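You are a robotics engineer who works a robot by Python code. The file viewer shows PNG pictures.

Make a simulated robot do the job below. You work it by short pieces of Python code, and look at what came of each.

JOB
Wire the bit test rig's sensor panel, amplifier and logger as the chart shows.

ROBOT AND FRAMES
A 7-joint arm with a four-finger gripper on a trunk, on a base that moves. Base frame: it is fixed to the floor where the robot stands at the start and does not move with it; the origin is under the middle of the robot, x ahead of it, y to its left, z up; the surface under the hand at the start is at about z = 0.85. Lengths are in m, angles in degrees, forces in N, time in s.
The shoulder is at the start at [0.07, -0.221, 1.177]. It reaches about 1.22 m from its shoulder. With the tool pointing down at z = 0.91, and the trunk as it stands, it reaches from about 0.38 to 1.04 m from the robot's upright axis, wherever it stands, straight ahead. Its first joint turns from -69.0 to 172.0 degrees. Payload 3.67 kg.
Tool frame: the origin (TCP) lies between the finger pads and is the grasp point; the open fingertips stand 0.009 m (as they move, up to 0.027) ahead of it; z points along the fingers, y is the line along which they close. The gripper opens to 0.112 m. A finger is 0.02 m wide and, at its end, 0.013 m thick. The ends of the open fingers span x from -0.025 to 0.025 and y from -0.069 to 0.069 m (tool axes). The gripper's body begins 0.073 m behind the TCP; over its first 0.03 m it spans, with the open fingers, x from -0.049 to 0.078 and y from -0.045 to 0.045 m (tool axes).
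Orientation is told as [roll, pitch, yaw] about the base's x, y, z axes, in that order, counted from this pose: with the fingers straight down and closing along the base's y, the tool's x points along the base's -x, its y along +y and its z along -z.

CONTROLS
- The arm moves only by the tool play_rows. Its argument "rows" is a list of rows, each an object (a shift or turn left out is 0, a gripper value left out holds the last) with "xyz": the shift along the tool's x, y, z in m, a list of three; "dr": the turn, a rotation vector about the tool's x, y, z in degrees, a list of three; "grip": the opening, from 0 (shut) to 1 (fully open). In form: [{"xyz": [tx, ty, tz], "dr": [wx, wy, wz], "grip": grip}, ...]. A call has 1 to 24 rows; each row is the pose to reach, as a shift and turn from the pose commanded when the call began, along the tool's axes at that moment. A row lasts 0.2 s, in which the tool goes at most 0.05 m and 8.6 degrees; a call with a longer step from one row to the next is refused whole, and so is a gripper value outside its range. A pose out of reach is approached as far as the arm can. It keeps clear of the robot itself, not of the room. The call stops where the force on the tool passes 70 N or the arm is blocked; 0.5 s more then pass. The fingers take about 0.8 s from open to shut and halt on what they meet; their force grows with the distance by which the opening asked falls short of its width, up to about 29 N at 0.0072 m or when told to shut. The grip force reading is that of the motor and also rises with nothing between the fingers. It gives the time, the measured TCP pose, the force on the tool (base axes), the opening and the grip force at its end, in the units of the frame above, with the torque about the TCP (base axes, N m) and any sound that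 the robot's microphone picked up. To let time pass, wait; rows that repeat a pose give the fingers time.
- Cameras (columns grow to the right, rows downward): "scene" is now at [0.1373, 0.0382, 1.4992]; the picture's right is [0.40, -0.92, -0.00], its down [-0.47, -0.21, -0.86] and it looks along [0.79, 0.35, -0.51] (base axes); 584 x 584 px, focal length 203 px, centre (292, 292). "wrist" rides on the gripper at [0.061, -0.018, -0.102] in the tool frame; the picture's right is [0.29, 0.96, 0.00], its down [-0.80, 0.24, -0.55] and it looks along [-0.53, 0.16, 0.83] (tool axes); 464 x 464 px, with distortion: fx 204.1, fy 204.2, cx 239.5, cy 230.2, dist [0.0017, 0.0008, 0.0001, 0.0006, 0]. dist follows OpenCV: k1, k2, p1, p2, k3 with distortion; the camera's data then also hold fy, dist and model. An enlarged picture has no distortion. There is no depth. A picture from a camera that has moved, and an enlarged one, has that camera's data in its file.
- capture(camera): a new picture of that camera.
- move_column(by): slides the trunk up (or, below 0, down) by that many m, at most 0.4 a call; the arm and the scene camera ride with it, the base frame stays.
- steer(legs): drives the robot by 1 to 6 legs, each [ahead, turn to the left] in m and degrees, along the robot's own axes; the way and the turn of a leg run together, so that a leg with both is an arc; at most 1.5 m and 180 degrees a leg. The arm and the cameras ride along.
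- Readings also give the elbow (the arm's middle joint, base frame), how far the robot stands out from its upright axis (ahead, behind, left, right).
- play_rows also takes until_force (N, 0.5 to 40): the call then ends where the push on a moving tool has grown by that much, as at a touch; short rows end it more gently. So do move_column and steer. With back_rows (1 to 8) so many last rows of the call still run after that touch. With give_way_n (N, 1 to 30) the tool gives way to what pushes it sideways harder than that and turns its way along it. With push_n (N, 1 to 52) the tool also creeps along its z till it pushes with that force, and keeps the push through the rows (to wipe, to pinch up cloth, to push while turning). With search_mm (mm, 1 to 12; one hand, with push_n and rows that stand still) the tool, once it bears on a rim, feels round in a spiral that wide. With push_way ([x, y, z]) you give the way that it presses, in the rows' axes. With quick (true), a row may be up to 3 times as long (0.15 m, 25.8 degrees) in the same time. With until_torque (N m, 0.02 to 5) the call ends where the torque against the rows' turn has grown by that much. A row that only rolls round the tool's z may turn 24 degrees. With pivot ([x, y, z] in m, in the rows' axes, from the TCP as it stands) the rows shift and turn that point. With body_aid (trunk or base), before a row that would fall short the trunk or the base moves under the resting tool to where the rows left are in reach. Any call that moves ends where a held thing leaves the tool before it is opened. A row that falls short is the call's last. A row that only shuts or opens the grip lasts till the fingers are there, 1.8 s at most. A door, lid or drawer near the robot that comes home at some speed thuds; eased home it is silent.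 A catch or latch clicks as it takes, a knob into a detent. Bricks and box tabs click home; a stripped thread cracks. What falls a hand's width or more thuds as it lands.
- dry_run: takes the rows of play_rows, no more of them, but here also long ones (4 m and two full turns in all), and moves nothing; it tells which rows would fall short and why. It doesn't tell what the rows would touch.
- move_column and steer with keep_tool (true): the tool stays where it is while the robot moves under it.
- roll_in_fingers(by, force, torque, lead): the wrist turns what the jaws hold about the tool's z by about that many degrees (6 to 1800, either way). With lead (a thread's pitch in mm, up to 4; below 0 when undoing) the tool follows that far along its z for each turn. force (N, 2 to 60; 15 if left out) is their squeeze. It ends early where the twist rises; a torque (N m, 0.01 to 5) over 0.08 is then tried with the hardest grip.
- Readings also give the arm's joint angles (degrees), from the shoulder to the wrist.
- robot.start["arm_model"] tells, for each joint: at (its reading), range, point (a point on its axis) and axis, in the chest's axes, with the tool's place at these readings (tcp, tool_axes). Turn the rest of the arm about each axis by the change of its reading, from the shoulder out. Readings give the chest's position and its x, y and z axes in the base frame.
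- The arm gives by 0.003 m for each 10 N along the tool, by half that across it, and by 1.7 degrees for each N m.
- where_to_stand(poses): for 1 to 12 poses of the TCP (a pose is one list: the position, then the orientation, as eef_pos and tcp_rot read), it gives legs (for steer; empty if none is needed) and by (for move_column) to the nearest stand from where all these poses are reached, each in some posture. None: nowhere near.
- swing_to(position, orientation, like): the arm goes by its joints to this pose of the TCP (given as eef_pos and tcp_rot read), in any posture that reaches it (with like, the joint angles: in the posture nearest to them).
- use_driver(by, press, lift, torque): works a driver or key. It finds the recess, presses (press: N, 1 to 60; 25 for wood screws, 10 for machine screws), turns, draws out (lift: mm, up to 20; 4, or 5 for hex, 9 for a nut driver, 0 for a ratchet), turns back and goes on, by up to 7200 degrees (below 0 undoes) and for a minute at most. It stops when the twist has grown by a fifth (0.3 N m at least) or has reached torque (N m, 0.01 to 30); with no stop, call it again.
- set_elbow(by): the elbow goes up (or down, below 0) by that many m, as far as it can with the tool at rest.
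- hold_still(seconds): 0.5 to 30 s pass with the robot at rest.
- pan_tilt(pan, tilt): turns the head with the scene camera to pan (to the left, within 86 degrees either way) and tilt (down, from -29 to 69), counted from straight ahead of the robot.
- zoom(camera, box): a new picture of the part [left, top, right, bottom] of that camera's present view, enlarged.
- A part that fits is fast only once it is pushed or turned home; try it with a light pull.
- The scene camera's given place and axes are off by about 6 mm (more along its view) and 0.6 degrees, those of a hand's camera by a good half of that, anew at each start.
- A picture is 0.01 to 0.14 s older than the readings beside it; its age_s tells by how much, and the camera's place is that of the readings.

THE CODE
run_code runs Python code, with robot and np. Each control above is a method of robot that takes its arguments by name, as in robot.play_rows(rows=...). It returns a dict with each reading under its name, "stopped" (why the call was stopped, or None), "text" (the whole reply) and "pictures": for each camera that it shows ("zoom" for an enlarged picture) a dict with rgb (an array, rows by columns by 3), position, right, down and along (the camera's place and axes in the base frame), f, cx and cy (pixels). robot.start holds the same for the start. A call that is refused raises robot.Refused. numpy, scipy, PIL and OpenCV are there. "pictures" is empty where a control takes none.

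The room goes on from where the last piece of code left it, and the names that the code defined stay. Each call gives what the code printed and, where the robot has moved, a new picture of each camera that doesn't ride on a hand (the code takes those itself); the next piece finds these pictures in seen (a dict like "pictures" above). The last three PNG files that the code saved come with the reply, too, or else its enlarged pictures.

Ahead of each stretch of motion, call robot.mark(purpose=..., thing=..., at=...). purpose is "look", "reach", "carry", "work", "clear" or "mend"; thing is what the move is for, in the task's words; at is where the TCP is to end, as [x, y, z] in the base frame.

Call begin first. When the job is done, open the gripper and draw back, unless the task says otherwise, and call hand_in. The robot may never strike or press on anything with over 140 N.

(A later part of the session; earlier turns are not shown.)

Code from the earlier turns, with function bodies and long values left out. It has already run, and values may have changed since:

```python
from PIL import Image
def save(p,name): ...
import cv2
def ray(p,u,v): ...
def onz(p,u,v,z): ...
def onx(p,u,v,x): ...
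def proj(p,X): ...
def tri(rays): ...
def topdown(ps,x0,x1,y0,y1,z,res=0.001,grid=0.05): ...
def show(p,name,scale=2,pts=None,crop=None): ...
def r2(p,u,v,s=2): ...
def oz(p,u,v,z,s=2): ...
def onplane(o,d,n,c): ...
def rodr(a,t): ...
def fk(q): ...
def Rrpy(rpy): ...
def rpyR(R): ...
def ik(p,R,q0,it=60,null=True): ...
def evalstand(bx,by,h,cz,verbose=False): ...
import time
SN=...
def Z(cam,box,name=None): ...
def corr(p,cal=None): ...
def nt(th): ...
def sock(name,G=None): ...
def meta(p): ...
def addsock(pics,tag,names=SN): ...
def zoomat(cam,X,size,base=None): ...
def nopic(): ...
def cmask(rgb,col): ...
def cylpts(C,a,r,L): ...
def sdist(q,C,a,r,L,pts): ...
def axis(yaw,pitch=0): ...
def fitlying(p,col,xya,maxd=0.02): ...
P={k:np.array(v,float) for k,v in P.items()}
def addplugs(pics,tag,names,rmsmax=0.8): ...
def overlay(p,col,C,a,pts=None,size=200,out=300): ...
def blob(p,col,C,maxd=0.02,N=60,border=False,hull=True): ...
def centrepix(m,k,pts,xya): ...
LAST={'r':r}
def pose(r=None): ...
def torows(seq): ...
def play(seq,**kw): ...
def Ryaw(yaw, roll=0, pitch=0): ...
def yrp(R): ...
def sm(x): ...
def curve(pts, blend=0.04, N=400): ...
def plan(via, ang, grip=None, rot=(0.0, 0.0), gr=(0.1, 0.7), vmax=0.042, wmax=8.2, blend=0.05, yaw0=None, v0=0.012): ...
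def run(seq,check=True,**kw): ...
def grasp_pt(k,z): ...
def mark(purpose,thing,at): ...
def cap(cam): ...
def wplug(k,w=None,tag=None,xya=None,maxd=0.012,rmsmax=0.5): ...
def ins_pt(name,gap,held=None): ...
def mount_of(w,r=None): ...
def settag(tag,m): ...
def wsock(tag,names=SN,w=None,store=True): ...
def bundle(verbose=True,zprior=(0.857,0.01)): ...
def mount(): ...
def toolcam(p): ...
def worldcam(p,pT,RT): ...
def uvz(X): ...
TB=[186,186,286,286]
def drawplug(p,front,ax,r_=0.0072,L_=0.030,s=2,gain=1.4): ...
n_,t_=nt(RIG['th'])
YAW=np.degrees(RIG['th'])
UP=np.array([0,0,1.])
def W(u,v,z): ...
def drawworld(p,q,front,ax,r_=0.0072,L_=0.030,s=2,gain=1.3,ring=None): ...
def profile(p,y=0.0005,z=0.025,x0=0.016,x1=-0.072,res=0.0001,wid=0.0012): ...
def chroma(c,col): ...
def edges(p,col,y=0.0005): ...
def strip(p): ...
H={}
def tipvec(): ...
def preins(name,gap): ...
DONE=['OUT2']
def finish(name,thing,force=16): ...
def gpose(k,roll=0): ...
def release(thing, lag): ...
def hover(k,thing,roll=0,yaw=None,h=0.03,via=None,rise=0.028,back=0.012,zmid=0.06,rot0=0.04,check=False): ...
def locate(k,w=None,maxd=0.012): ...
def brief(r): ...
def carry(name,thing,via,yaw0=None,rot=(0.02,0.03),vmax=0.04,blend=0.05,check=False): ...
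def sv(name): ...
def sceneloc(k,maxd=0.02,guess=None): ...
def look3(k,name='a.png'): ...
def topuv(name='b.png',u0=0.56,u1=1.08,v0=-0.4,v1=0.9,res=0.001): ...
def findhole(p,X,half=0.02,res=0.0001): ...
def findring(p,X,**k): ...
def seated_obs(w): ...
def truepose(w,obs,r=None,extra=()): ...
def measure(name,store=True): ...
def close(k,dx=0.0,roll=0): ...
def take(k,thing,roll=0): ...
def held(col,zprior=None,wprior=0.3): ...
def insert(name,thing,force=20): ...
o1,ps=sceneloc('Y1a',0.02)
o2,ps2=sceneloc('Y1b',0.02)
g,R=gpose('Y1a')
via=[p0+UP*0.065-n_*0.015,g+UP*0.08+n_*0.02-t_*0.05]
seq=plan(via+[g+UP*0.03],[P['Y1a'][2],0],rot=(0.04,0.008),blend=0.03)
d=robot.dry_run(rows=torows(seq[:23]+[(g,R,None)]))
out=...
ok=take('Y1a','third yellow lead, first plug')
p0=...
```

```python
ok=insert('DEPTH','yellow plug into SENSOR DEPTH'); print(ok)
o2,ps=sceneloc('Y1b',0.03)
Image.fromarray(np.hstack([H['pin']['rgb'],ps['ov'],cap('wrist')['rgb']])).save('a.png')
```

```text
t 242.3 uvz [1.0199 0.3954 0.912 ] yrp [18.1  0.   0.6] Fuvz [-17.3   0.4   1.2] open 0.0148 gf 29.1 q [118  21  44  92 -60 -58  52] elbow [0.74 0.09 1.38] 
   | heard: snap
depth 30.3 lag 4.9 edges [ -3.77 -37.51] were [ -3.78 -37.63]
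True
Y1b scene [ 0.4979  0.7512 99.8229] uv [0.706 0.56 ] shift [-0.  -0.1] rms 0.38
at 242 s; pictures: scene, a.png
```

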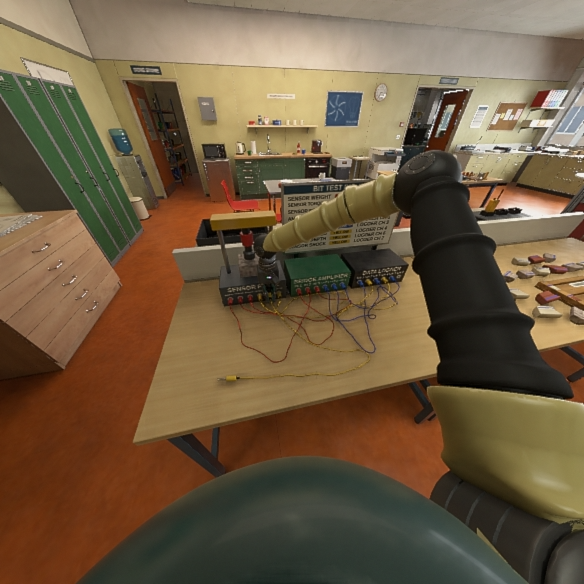

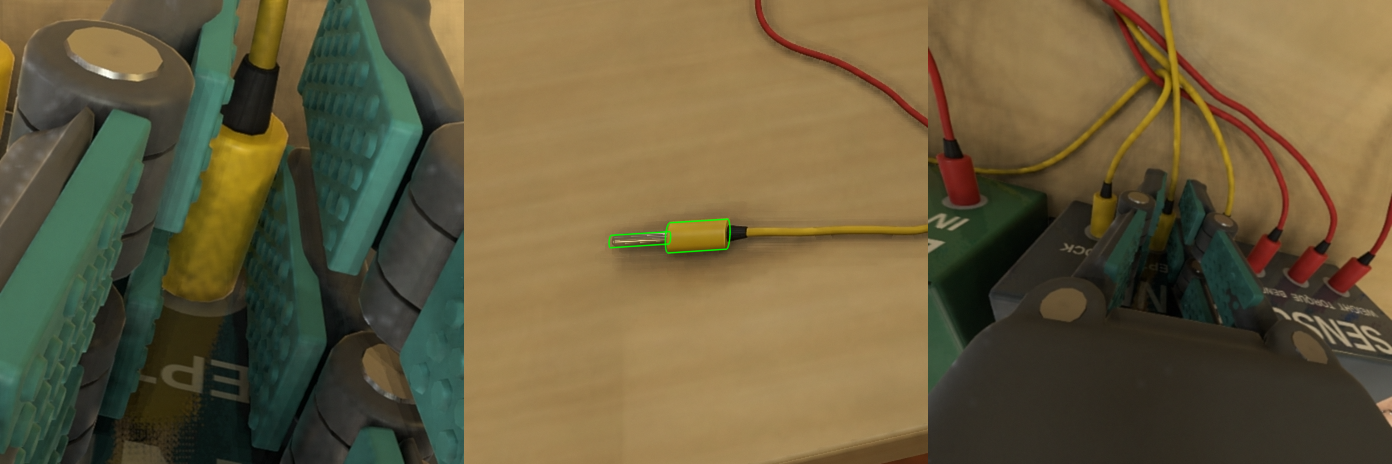

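```python
P['Y1b']=o2
release('yellow plug in SENSOR DEPTH',min(H['lag'],0.005))
p0,Rt=pose(); g,R=gpose('Y1b')
r=hover('Y1b','third yellow lead, second plug',via=[p0+UP*0.045-n_*0.02,g+UP*0.07+n_*0.04-t_*0.02],check=True)
out=look3('Y1b')
```

```text
t 243.1 uvz [1.0206 0.3946 0.9124] yrp [18.   0.   0.1] Fuvz [-0.4  0.4  0.3] open 0.0255 gf 0.0 q [118  21  43  92 -60 -57  52] elbow [0.74 0.09 1.38] 
14 rows
dry: every row is in reach
t 246.5 uvz [0.7034 0.5447 0.9086] yrp [99.9 -0.1  0.4] Fuvz [-0.4  0.2 -0.6] open 0.0255 gf 0.1 q [121  13  56 126 -78 -53  19] elbow [0.75 0.16 1.42] 
Y1b [  0.4981   0.7493 100.1571] shift mm [ 0.1 -1.8] dyaw 0.3 median res 0.36
at 246 s; pictures: scene, a.png
```

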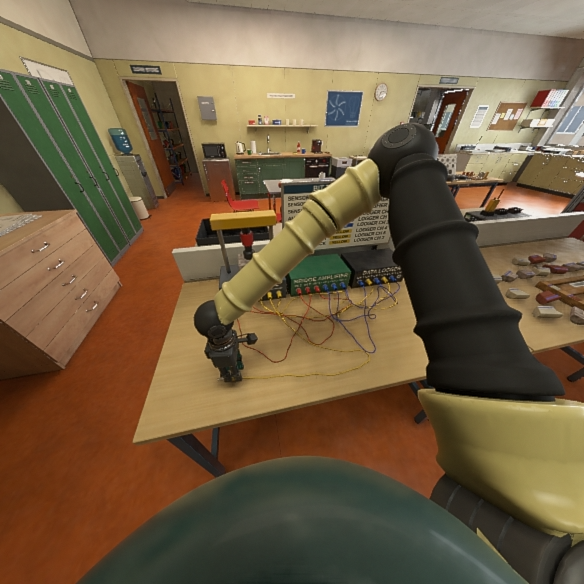

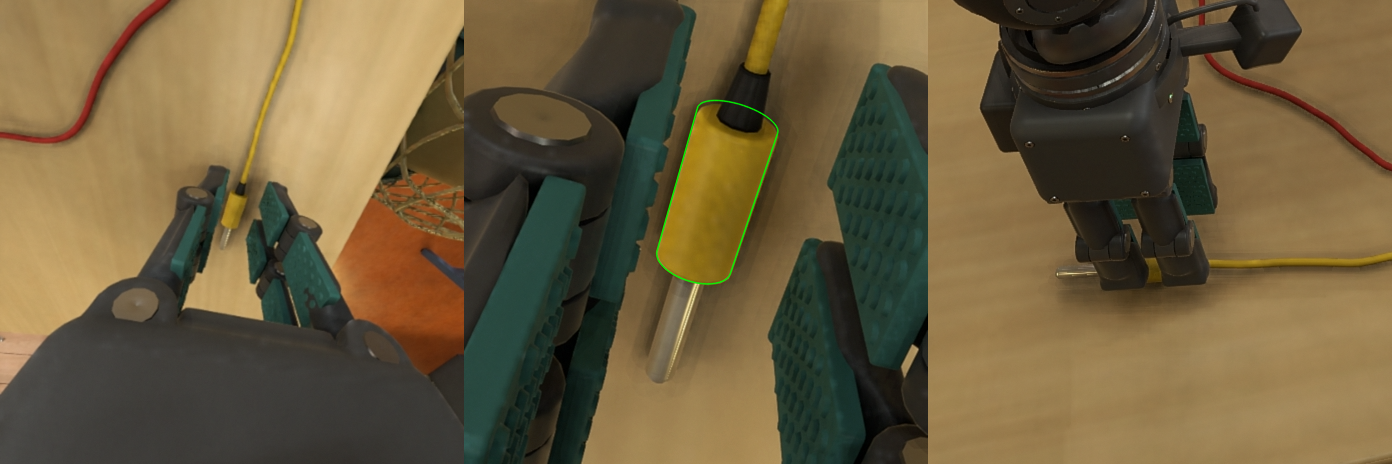

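```python
P['Y1b']=out
ok=take('Y1b','third yellow lead, second plug'); print(ok)
if ok:
    p0,Rt=pose(); v=sv('CH6')
    e=carry('CH6','yellow lead to LOGGER CH 6',[p0+UP*0.07-t_*0.015,W(0.79,0.0,0.965),W(0.925,v+0.005,0.955),W(0.955,v,0.917)],rot=(0.025,0.3),vmax=0.048,blend=0.06,check=True)
    topuv(v0=-0.4,v1=0.8)
```

```text
t 247.6 uvz [0.7039 0.5445 0.8781] yrp [99.9 -0.2 -0.2] Fuvz [ 0.8 -0.2  0.4] open 0.0255 gf 0.1 q [118  12  54 126 -82 -51  21] elbow [0.75 0.17 1.4 ] 
before closing [ -3.04 -37.05]
t 248.1 uvz [0.7029 0.5444 0.8775] yrp [99.9 -0.2 -0.2] Fuvz [-0.4  0.1  0.2] open 0.0141 gf 28.8 q [118  12  54 126 -82 -51  21] elbow [0.75 0.17 1.4 ] 
held: edges [ -4.11 -38.19] z picture 23.6 prior 22.8 -> z 23.4 front -31.4
True
23 rows
dry: every row is in reach
t 253.2 uvz [ 0.9811 -0.2483  0.9092] yrp [17.9  0.4 -0.1] Fuvz [-0.5 -0.9  0.5] open 0.0141 gf 28.8 q [126  61  27  74 -64 -67  -1] elbow [ 0.53 -0.2   1.3 ] 
held: edges [ -4.04 -38.16] z picture 23.5 prior 22.8 -> z 23.3 front -31.3
CH6 hole r3.7 dv2.3 dz-1.2
CH1 plug dv0.0 dz-0.0
true-reading uvz [-2.1  1.   1.3] yaw,roll,pitch [18.11  0.32 -0.12] tip to hole u,v,z [9.1 0.1 1.2] target seen True
at 256 s; pictures: scene, a.png, b.png
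```

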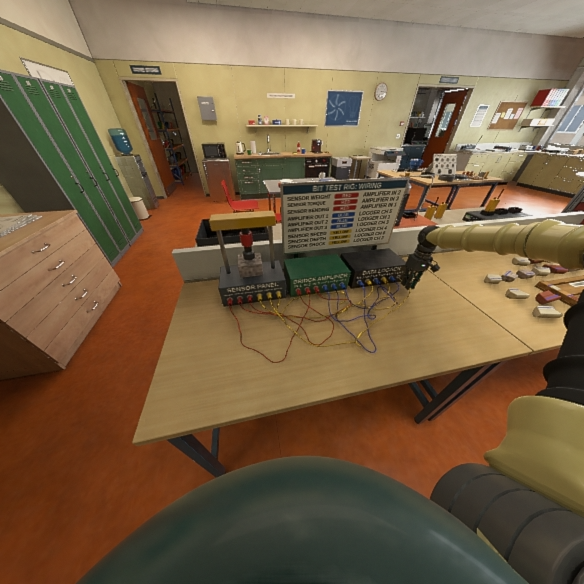

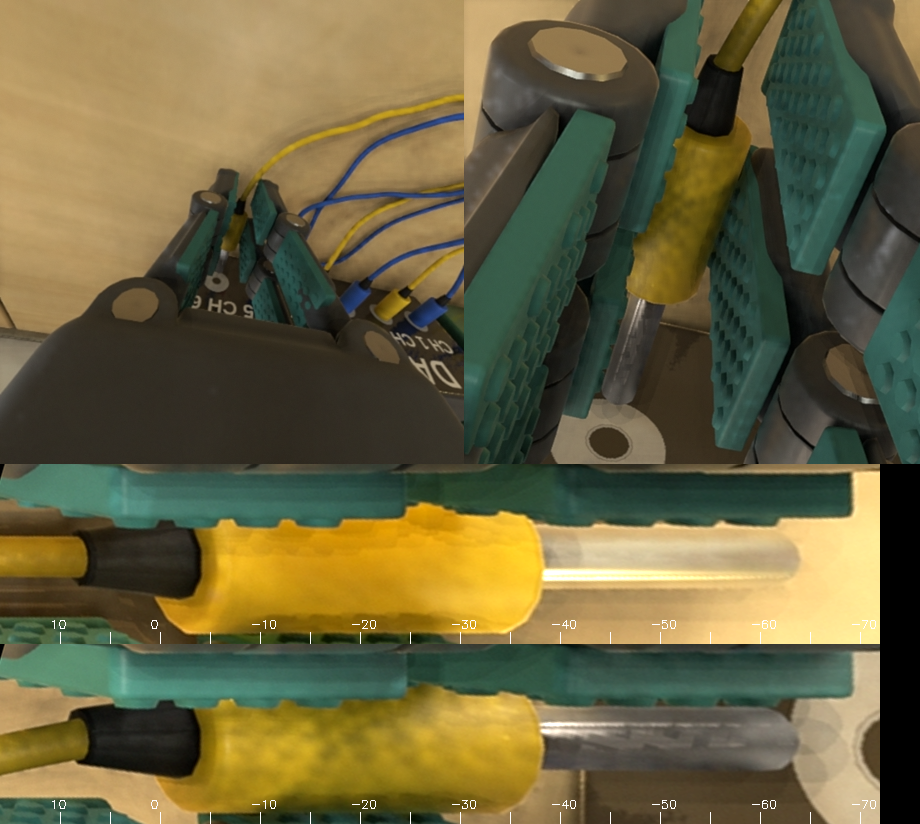

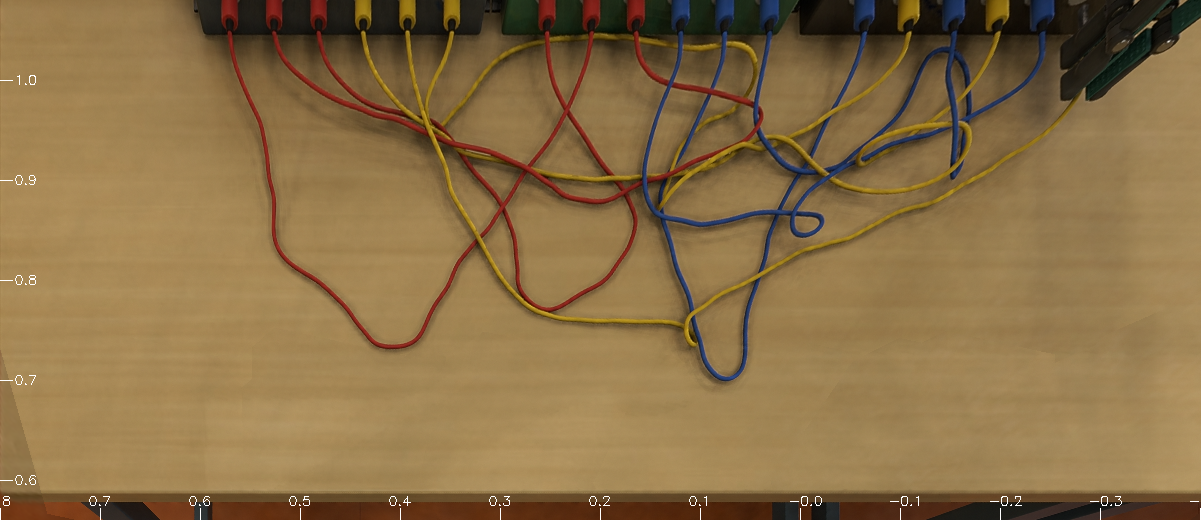

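```python
w=cap('wrist'); obs=wsock('wx',['CH6'],w,False); ex=seated_obs(w)
for E in ([],ex):
    pT,RT=truepose(w,obs,extra=E); print(np.round(uvz(pT-pose()[0])*1000,1),np.round(yrp(RT),2),np.round(uvz(sock('CH6')-(pT+RT@tipvec()))*1000,1))
o,d=ray(toolcam(obs[0][1]),*obs[0][3])
for x in (-0.069,-0.070,-0.071,-0.072): print(o+d*(x-o[0])/d[0])
print(tipvec()); nopic()
```

```text
CH6 hole r3.7 dv-0.1 dz-1.3
CH1 plug dv-0.8 dz-0.6 | CH2 plug dv-0.4 dz-0.9
[-1.6  0.3 -1. ] [17.93  0.3   0.03] [8.7 0.9 3.7]
[-2.4  0.1 -0.4] [18.02  0.29  0.01] [9.4 1.  3. ]
[-0.069   0.001   0.0188]
[-0.07    0.0012  0.0197]
[-0.071   0.0013  0.0206]
[-0.072   0.0015  0.0215]
[-0.0613  0.0002  0.0233]
at 256 s; pictures: none, as the robot has not moved
```

```python
c=robot.capture(camera='wrist'); print([k for k in c.keys()])
if 'eef_pos' in c: LAST['r']=c; brief(c)
else:
    r=robot.hold_still(seconds=0.5); LAST['r']=r; brief(r); print(r['chest position'])
pp=held('Y'); e=measure('CH6',store=False)
Image.fromarray(np.hstack([H['w']['rgb'],pp['rgb']])).save('a.png')
```

```text
['stopped', 'text', 'taken', 'pictures']
t 256.1 uvz [ 0.9795 -0.2464  0.9078] yrp [18.1  0.3  0. ] Fuvz [0.9 0.3 0. ] open 0.0141 gf 29.4 q [126  61  27  73 -63 -67  -2] elbow [ 0.53 -0.2   1.3 ] 
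[0.0627, 0.5039, 1.1722]
held: edges [ -4.07 -38.13] z picture 23.7 prior 22.8 -> z 23.4 front -31.4
CH6 hole r3.7 dv0.7 dz-0.5
CH1 plug dv0.1 dz0.3 | CH2 plug dv0.5 dz-0.1
true-reading uvz [-0.7 -0.8  1.6] yaw,roll,pitch [18.06  0.27 -0.02] tip to hole u,v,z [ 9.3 -0.   2.5] target seen True
at 256 s; pictures: scene, a.png
```

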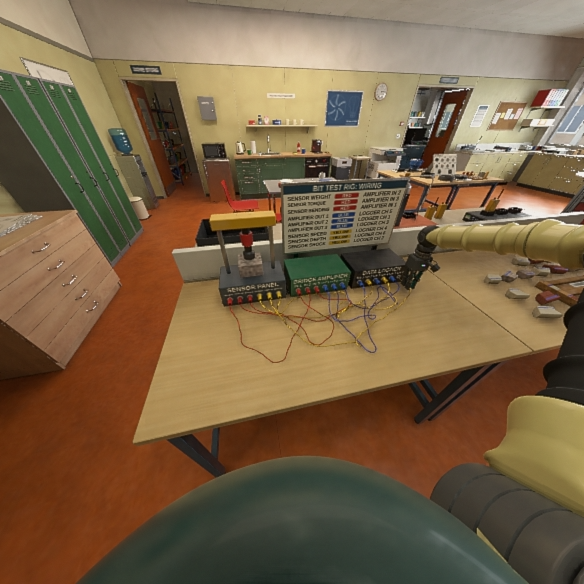

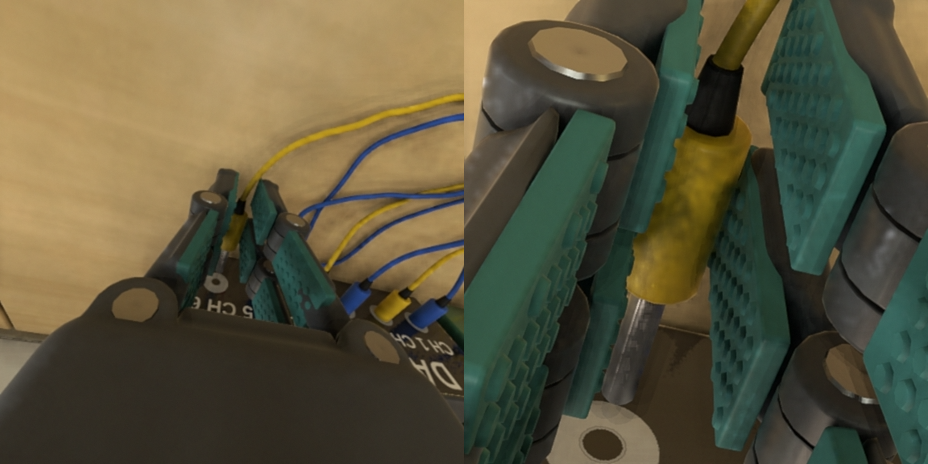

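```python
es=[]
for i in range(3):
    time.sleep(0.6); es.append(measure('CH6',store=False))
if np.abs(es[-1]-es[-2]).max()<0.4:
    ok=insert('CH6','yellow plug into LOGGER CH 6'); print(ok)
    Image.fromarray(np.hstack([H['pin']['rgb'],cap('wrist')['rgb']])).save('a.png')
else: nopic()
```

```text
CH6 hole r3.7 dv0.7 dz-0.5
CH1 plug dv0.1 dz0.3 | CH2 plug dv0.5 dz-0.1
true-reading uvz [-0.7 -0.7  1.6] yaw,roll,pitch [18.06  0.27 -0.02] tip to hole u,v,z [ 9.3 -0.   2.5] target seen True
CH6 hole r3.7 dv0.7 dz-0.5
CH1 plug dv0.1 dz0.3
true-reading uvz [-0.6 -0.7  1.5] yaw,roll,pitch [18.05  0.28 -0.02] tip to hole u,v,z [ 9.2 -0.   2.6] target seen True
CH6 hole r3.7 dv0.7 dz-0.5
CH1 plug dv0.1 dz0.3
true-reading uvz [-0.6 -0.7  1.5] yaw,roll,pitch [18.05  0.28 -0.02] tip to hole u,v,z [ 9.2 -0.   2.6] target seen True
t 258.8 uvz [ 1.0215 -0.2473  0.9123] yrp [18.2  0.   0.6] Fuvz [-16.9   2.4   3.2] open 0.0141 gf 28.7 q [120  56  30  65 -59 -69  -5] elbow [ 0.58 -0.17  1.29] 
   | heard: snap
depth 32.8 lag 2.4 edges [ -3.98 -37.88] were [ -4.07 -38.13]
True
at 259 s; pictures: scene, a.png
```

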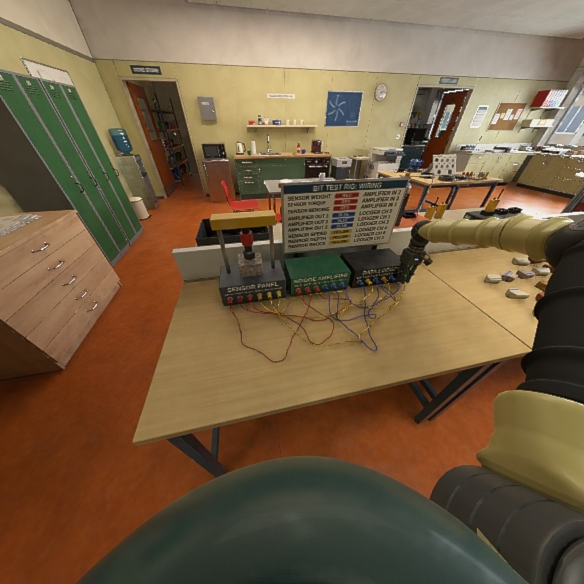

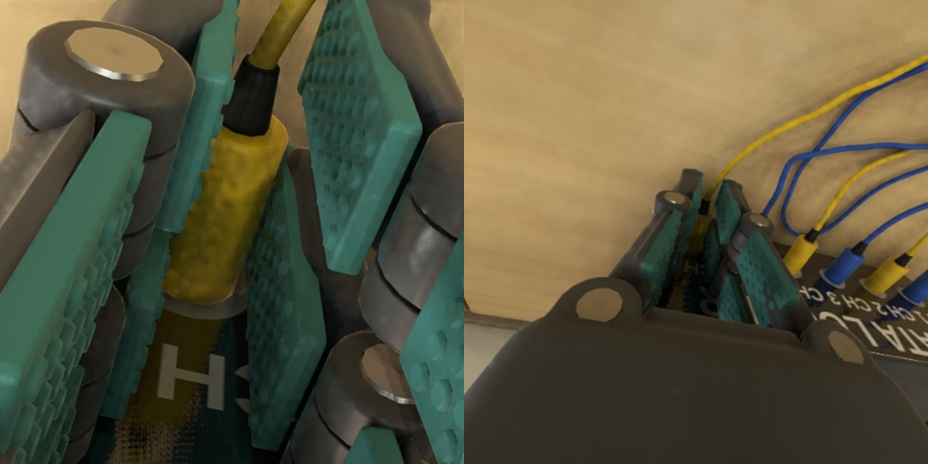

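```python
release('yellow plug in LOGGER CH 6',0.0045)
p0,Rt=pose(); end=W(0.86,-0.27,1.08); mark('clear','the wired test rig',end)
seq=plan([p0+UP*0.06-n_*0.02,end],[YAW],grip=0.112,gr=(0.5,0.9),blend=0.04)
r=run(seq,check=True)
sb=cap('scene'); ims=[]
for grp in (SN[:6],SN[6:12],SN[12:]):
    p=zoomat('scene',(sock(grp[0])+sock(grp[-1]))/2,98,sb); q=corr(p); im=cv2.resize(p['rgb'],None,fx=2.4,fy=2.4,interpolation=cv2.INTER_CUBIC)
    for s in grp:
        u,v=(proj(q,sock(s)-n_*0.04)+.5)*2.4-.5; cv2.circle(im,(int(round(u)),int(round(v))),2,(0,255,0),-1)
    ims.append(im[480:920,150:1300])
Image.fromarray(np.vstack(ims)).save('a.png')
show(Z('scene',[215,170,415,370]),'b.png',2)
print(sorted(DONE)==sorted(SN))
```

```text
t 260.3 uvz [ 1.0203 -0.2466  0.911 ] yrp [18.1 -0.1  0.2] Fuvz [ 0.1 -1.5  0.6] open 0.0257 gf 0.0 q [121  56  30  66 -59 -68  -5] elbow [ 0.57 -0.18  1.3 ] 
dry: every row is in reach
t 262.7 uvz [ 0.8634 -0.2717  1.0806] yrp [18.2 -0.  -0.1] Fuvz [ 0.   0.4 -0.1] open 0.1121 gf 0.0 q [160  76  22  88 -78 -92   5] elbow [ 0.38 -0.26  1.29] 
True
at 263 s; pictures: scene, a.png, b.png
```

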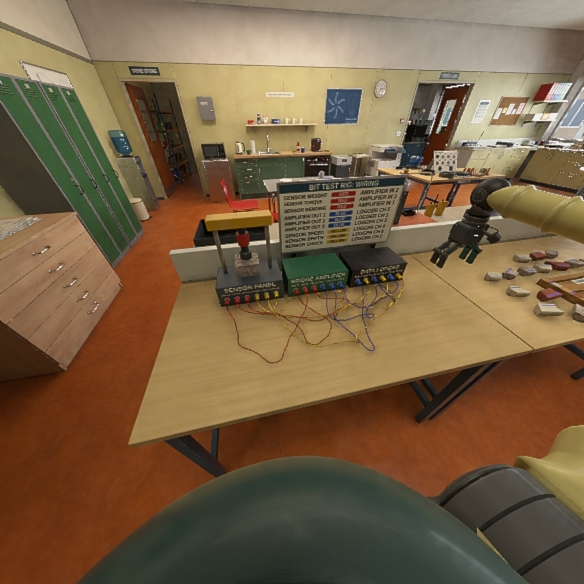

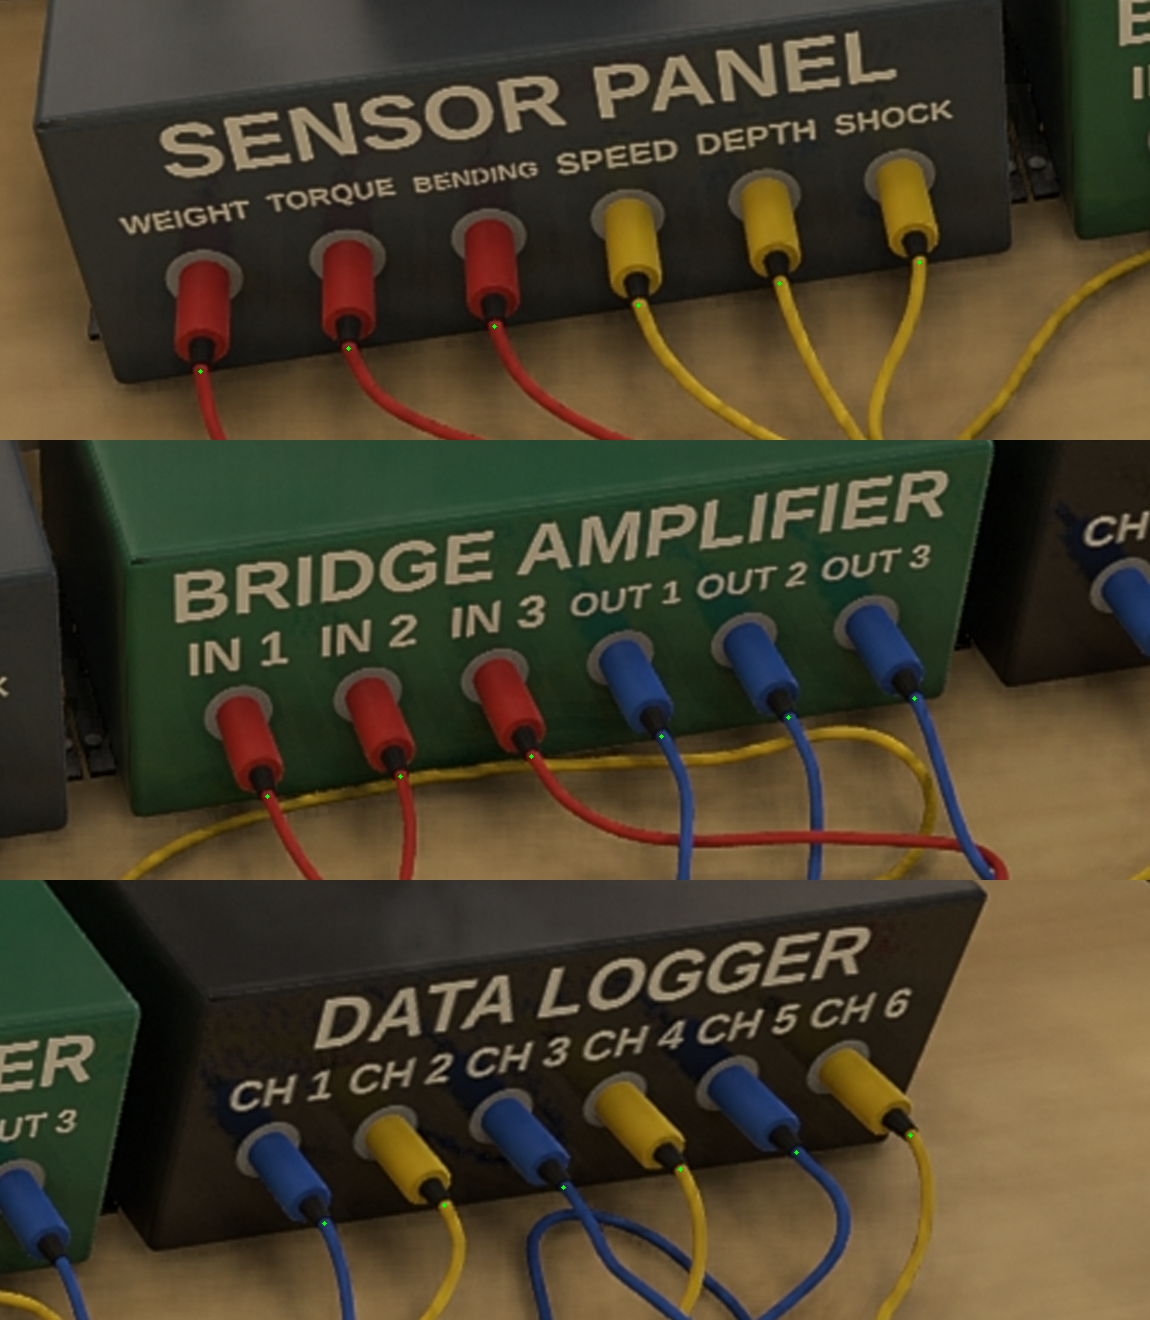

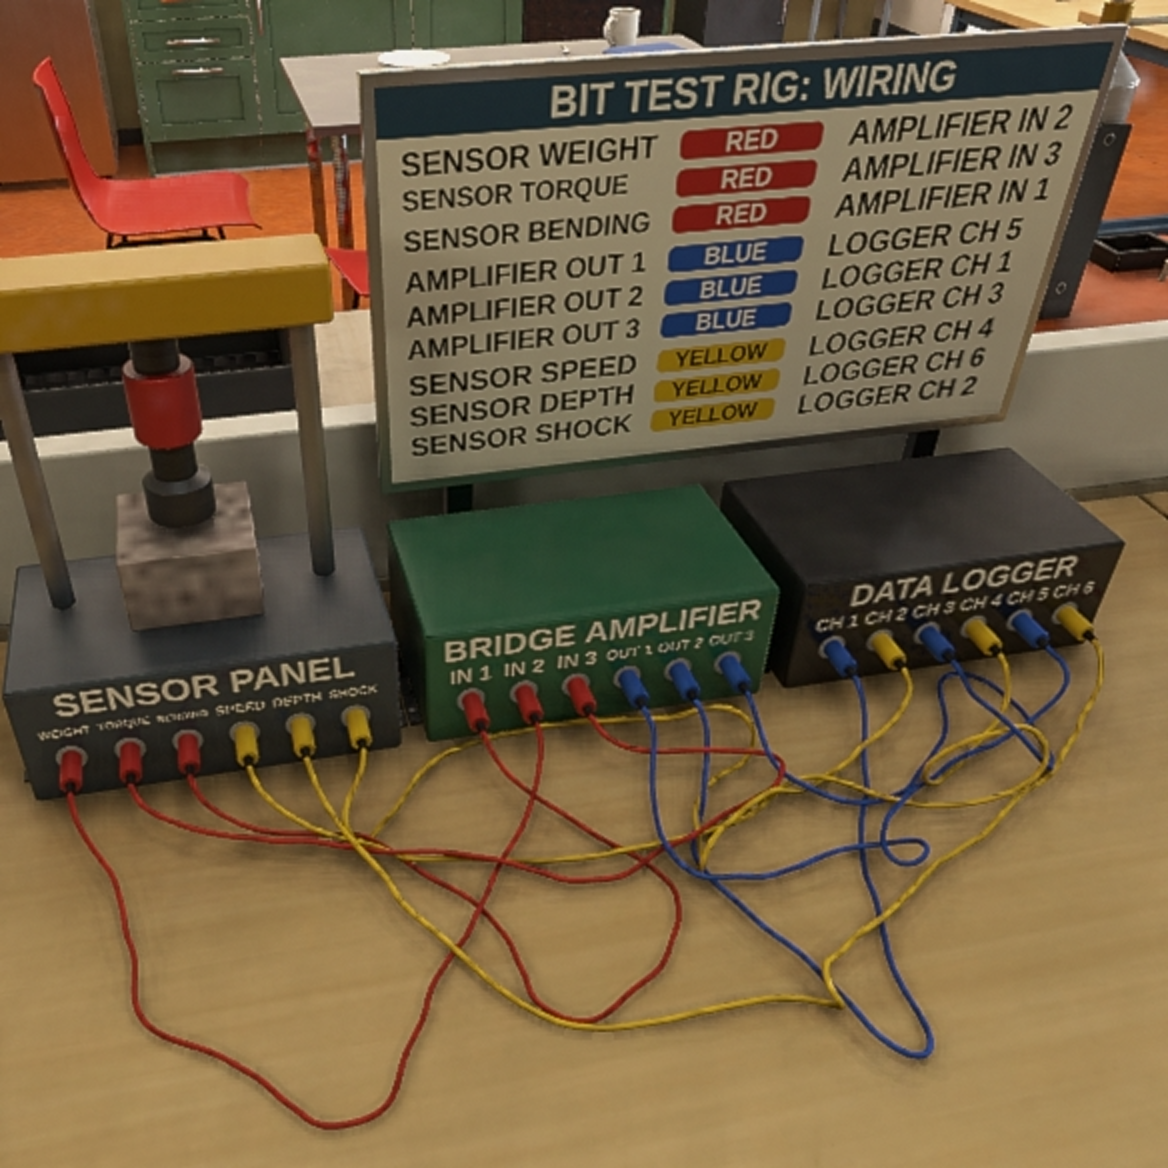

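Request:
hand_in()

```text
Handed in.
```

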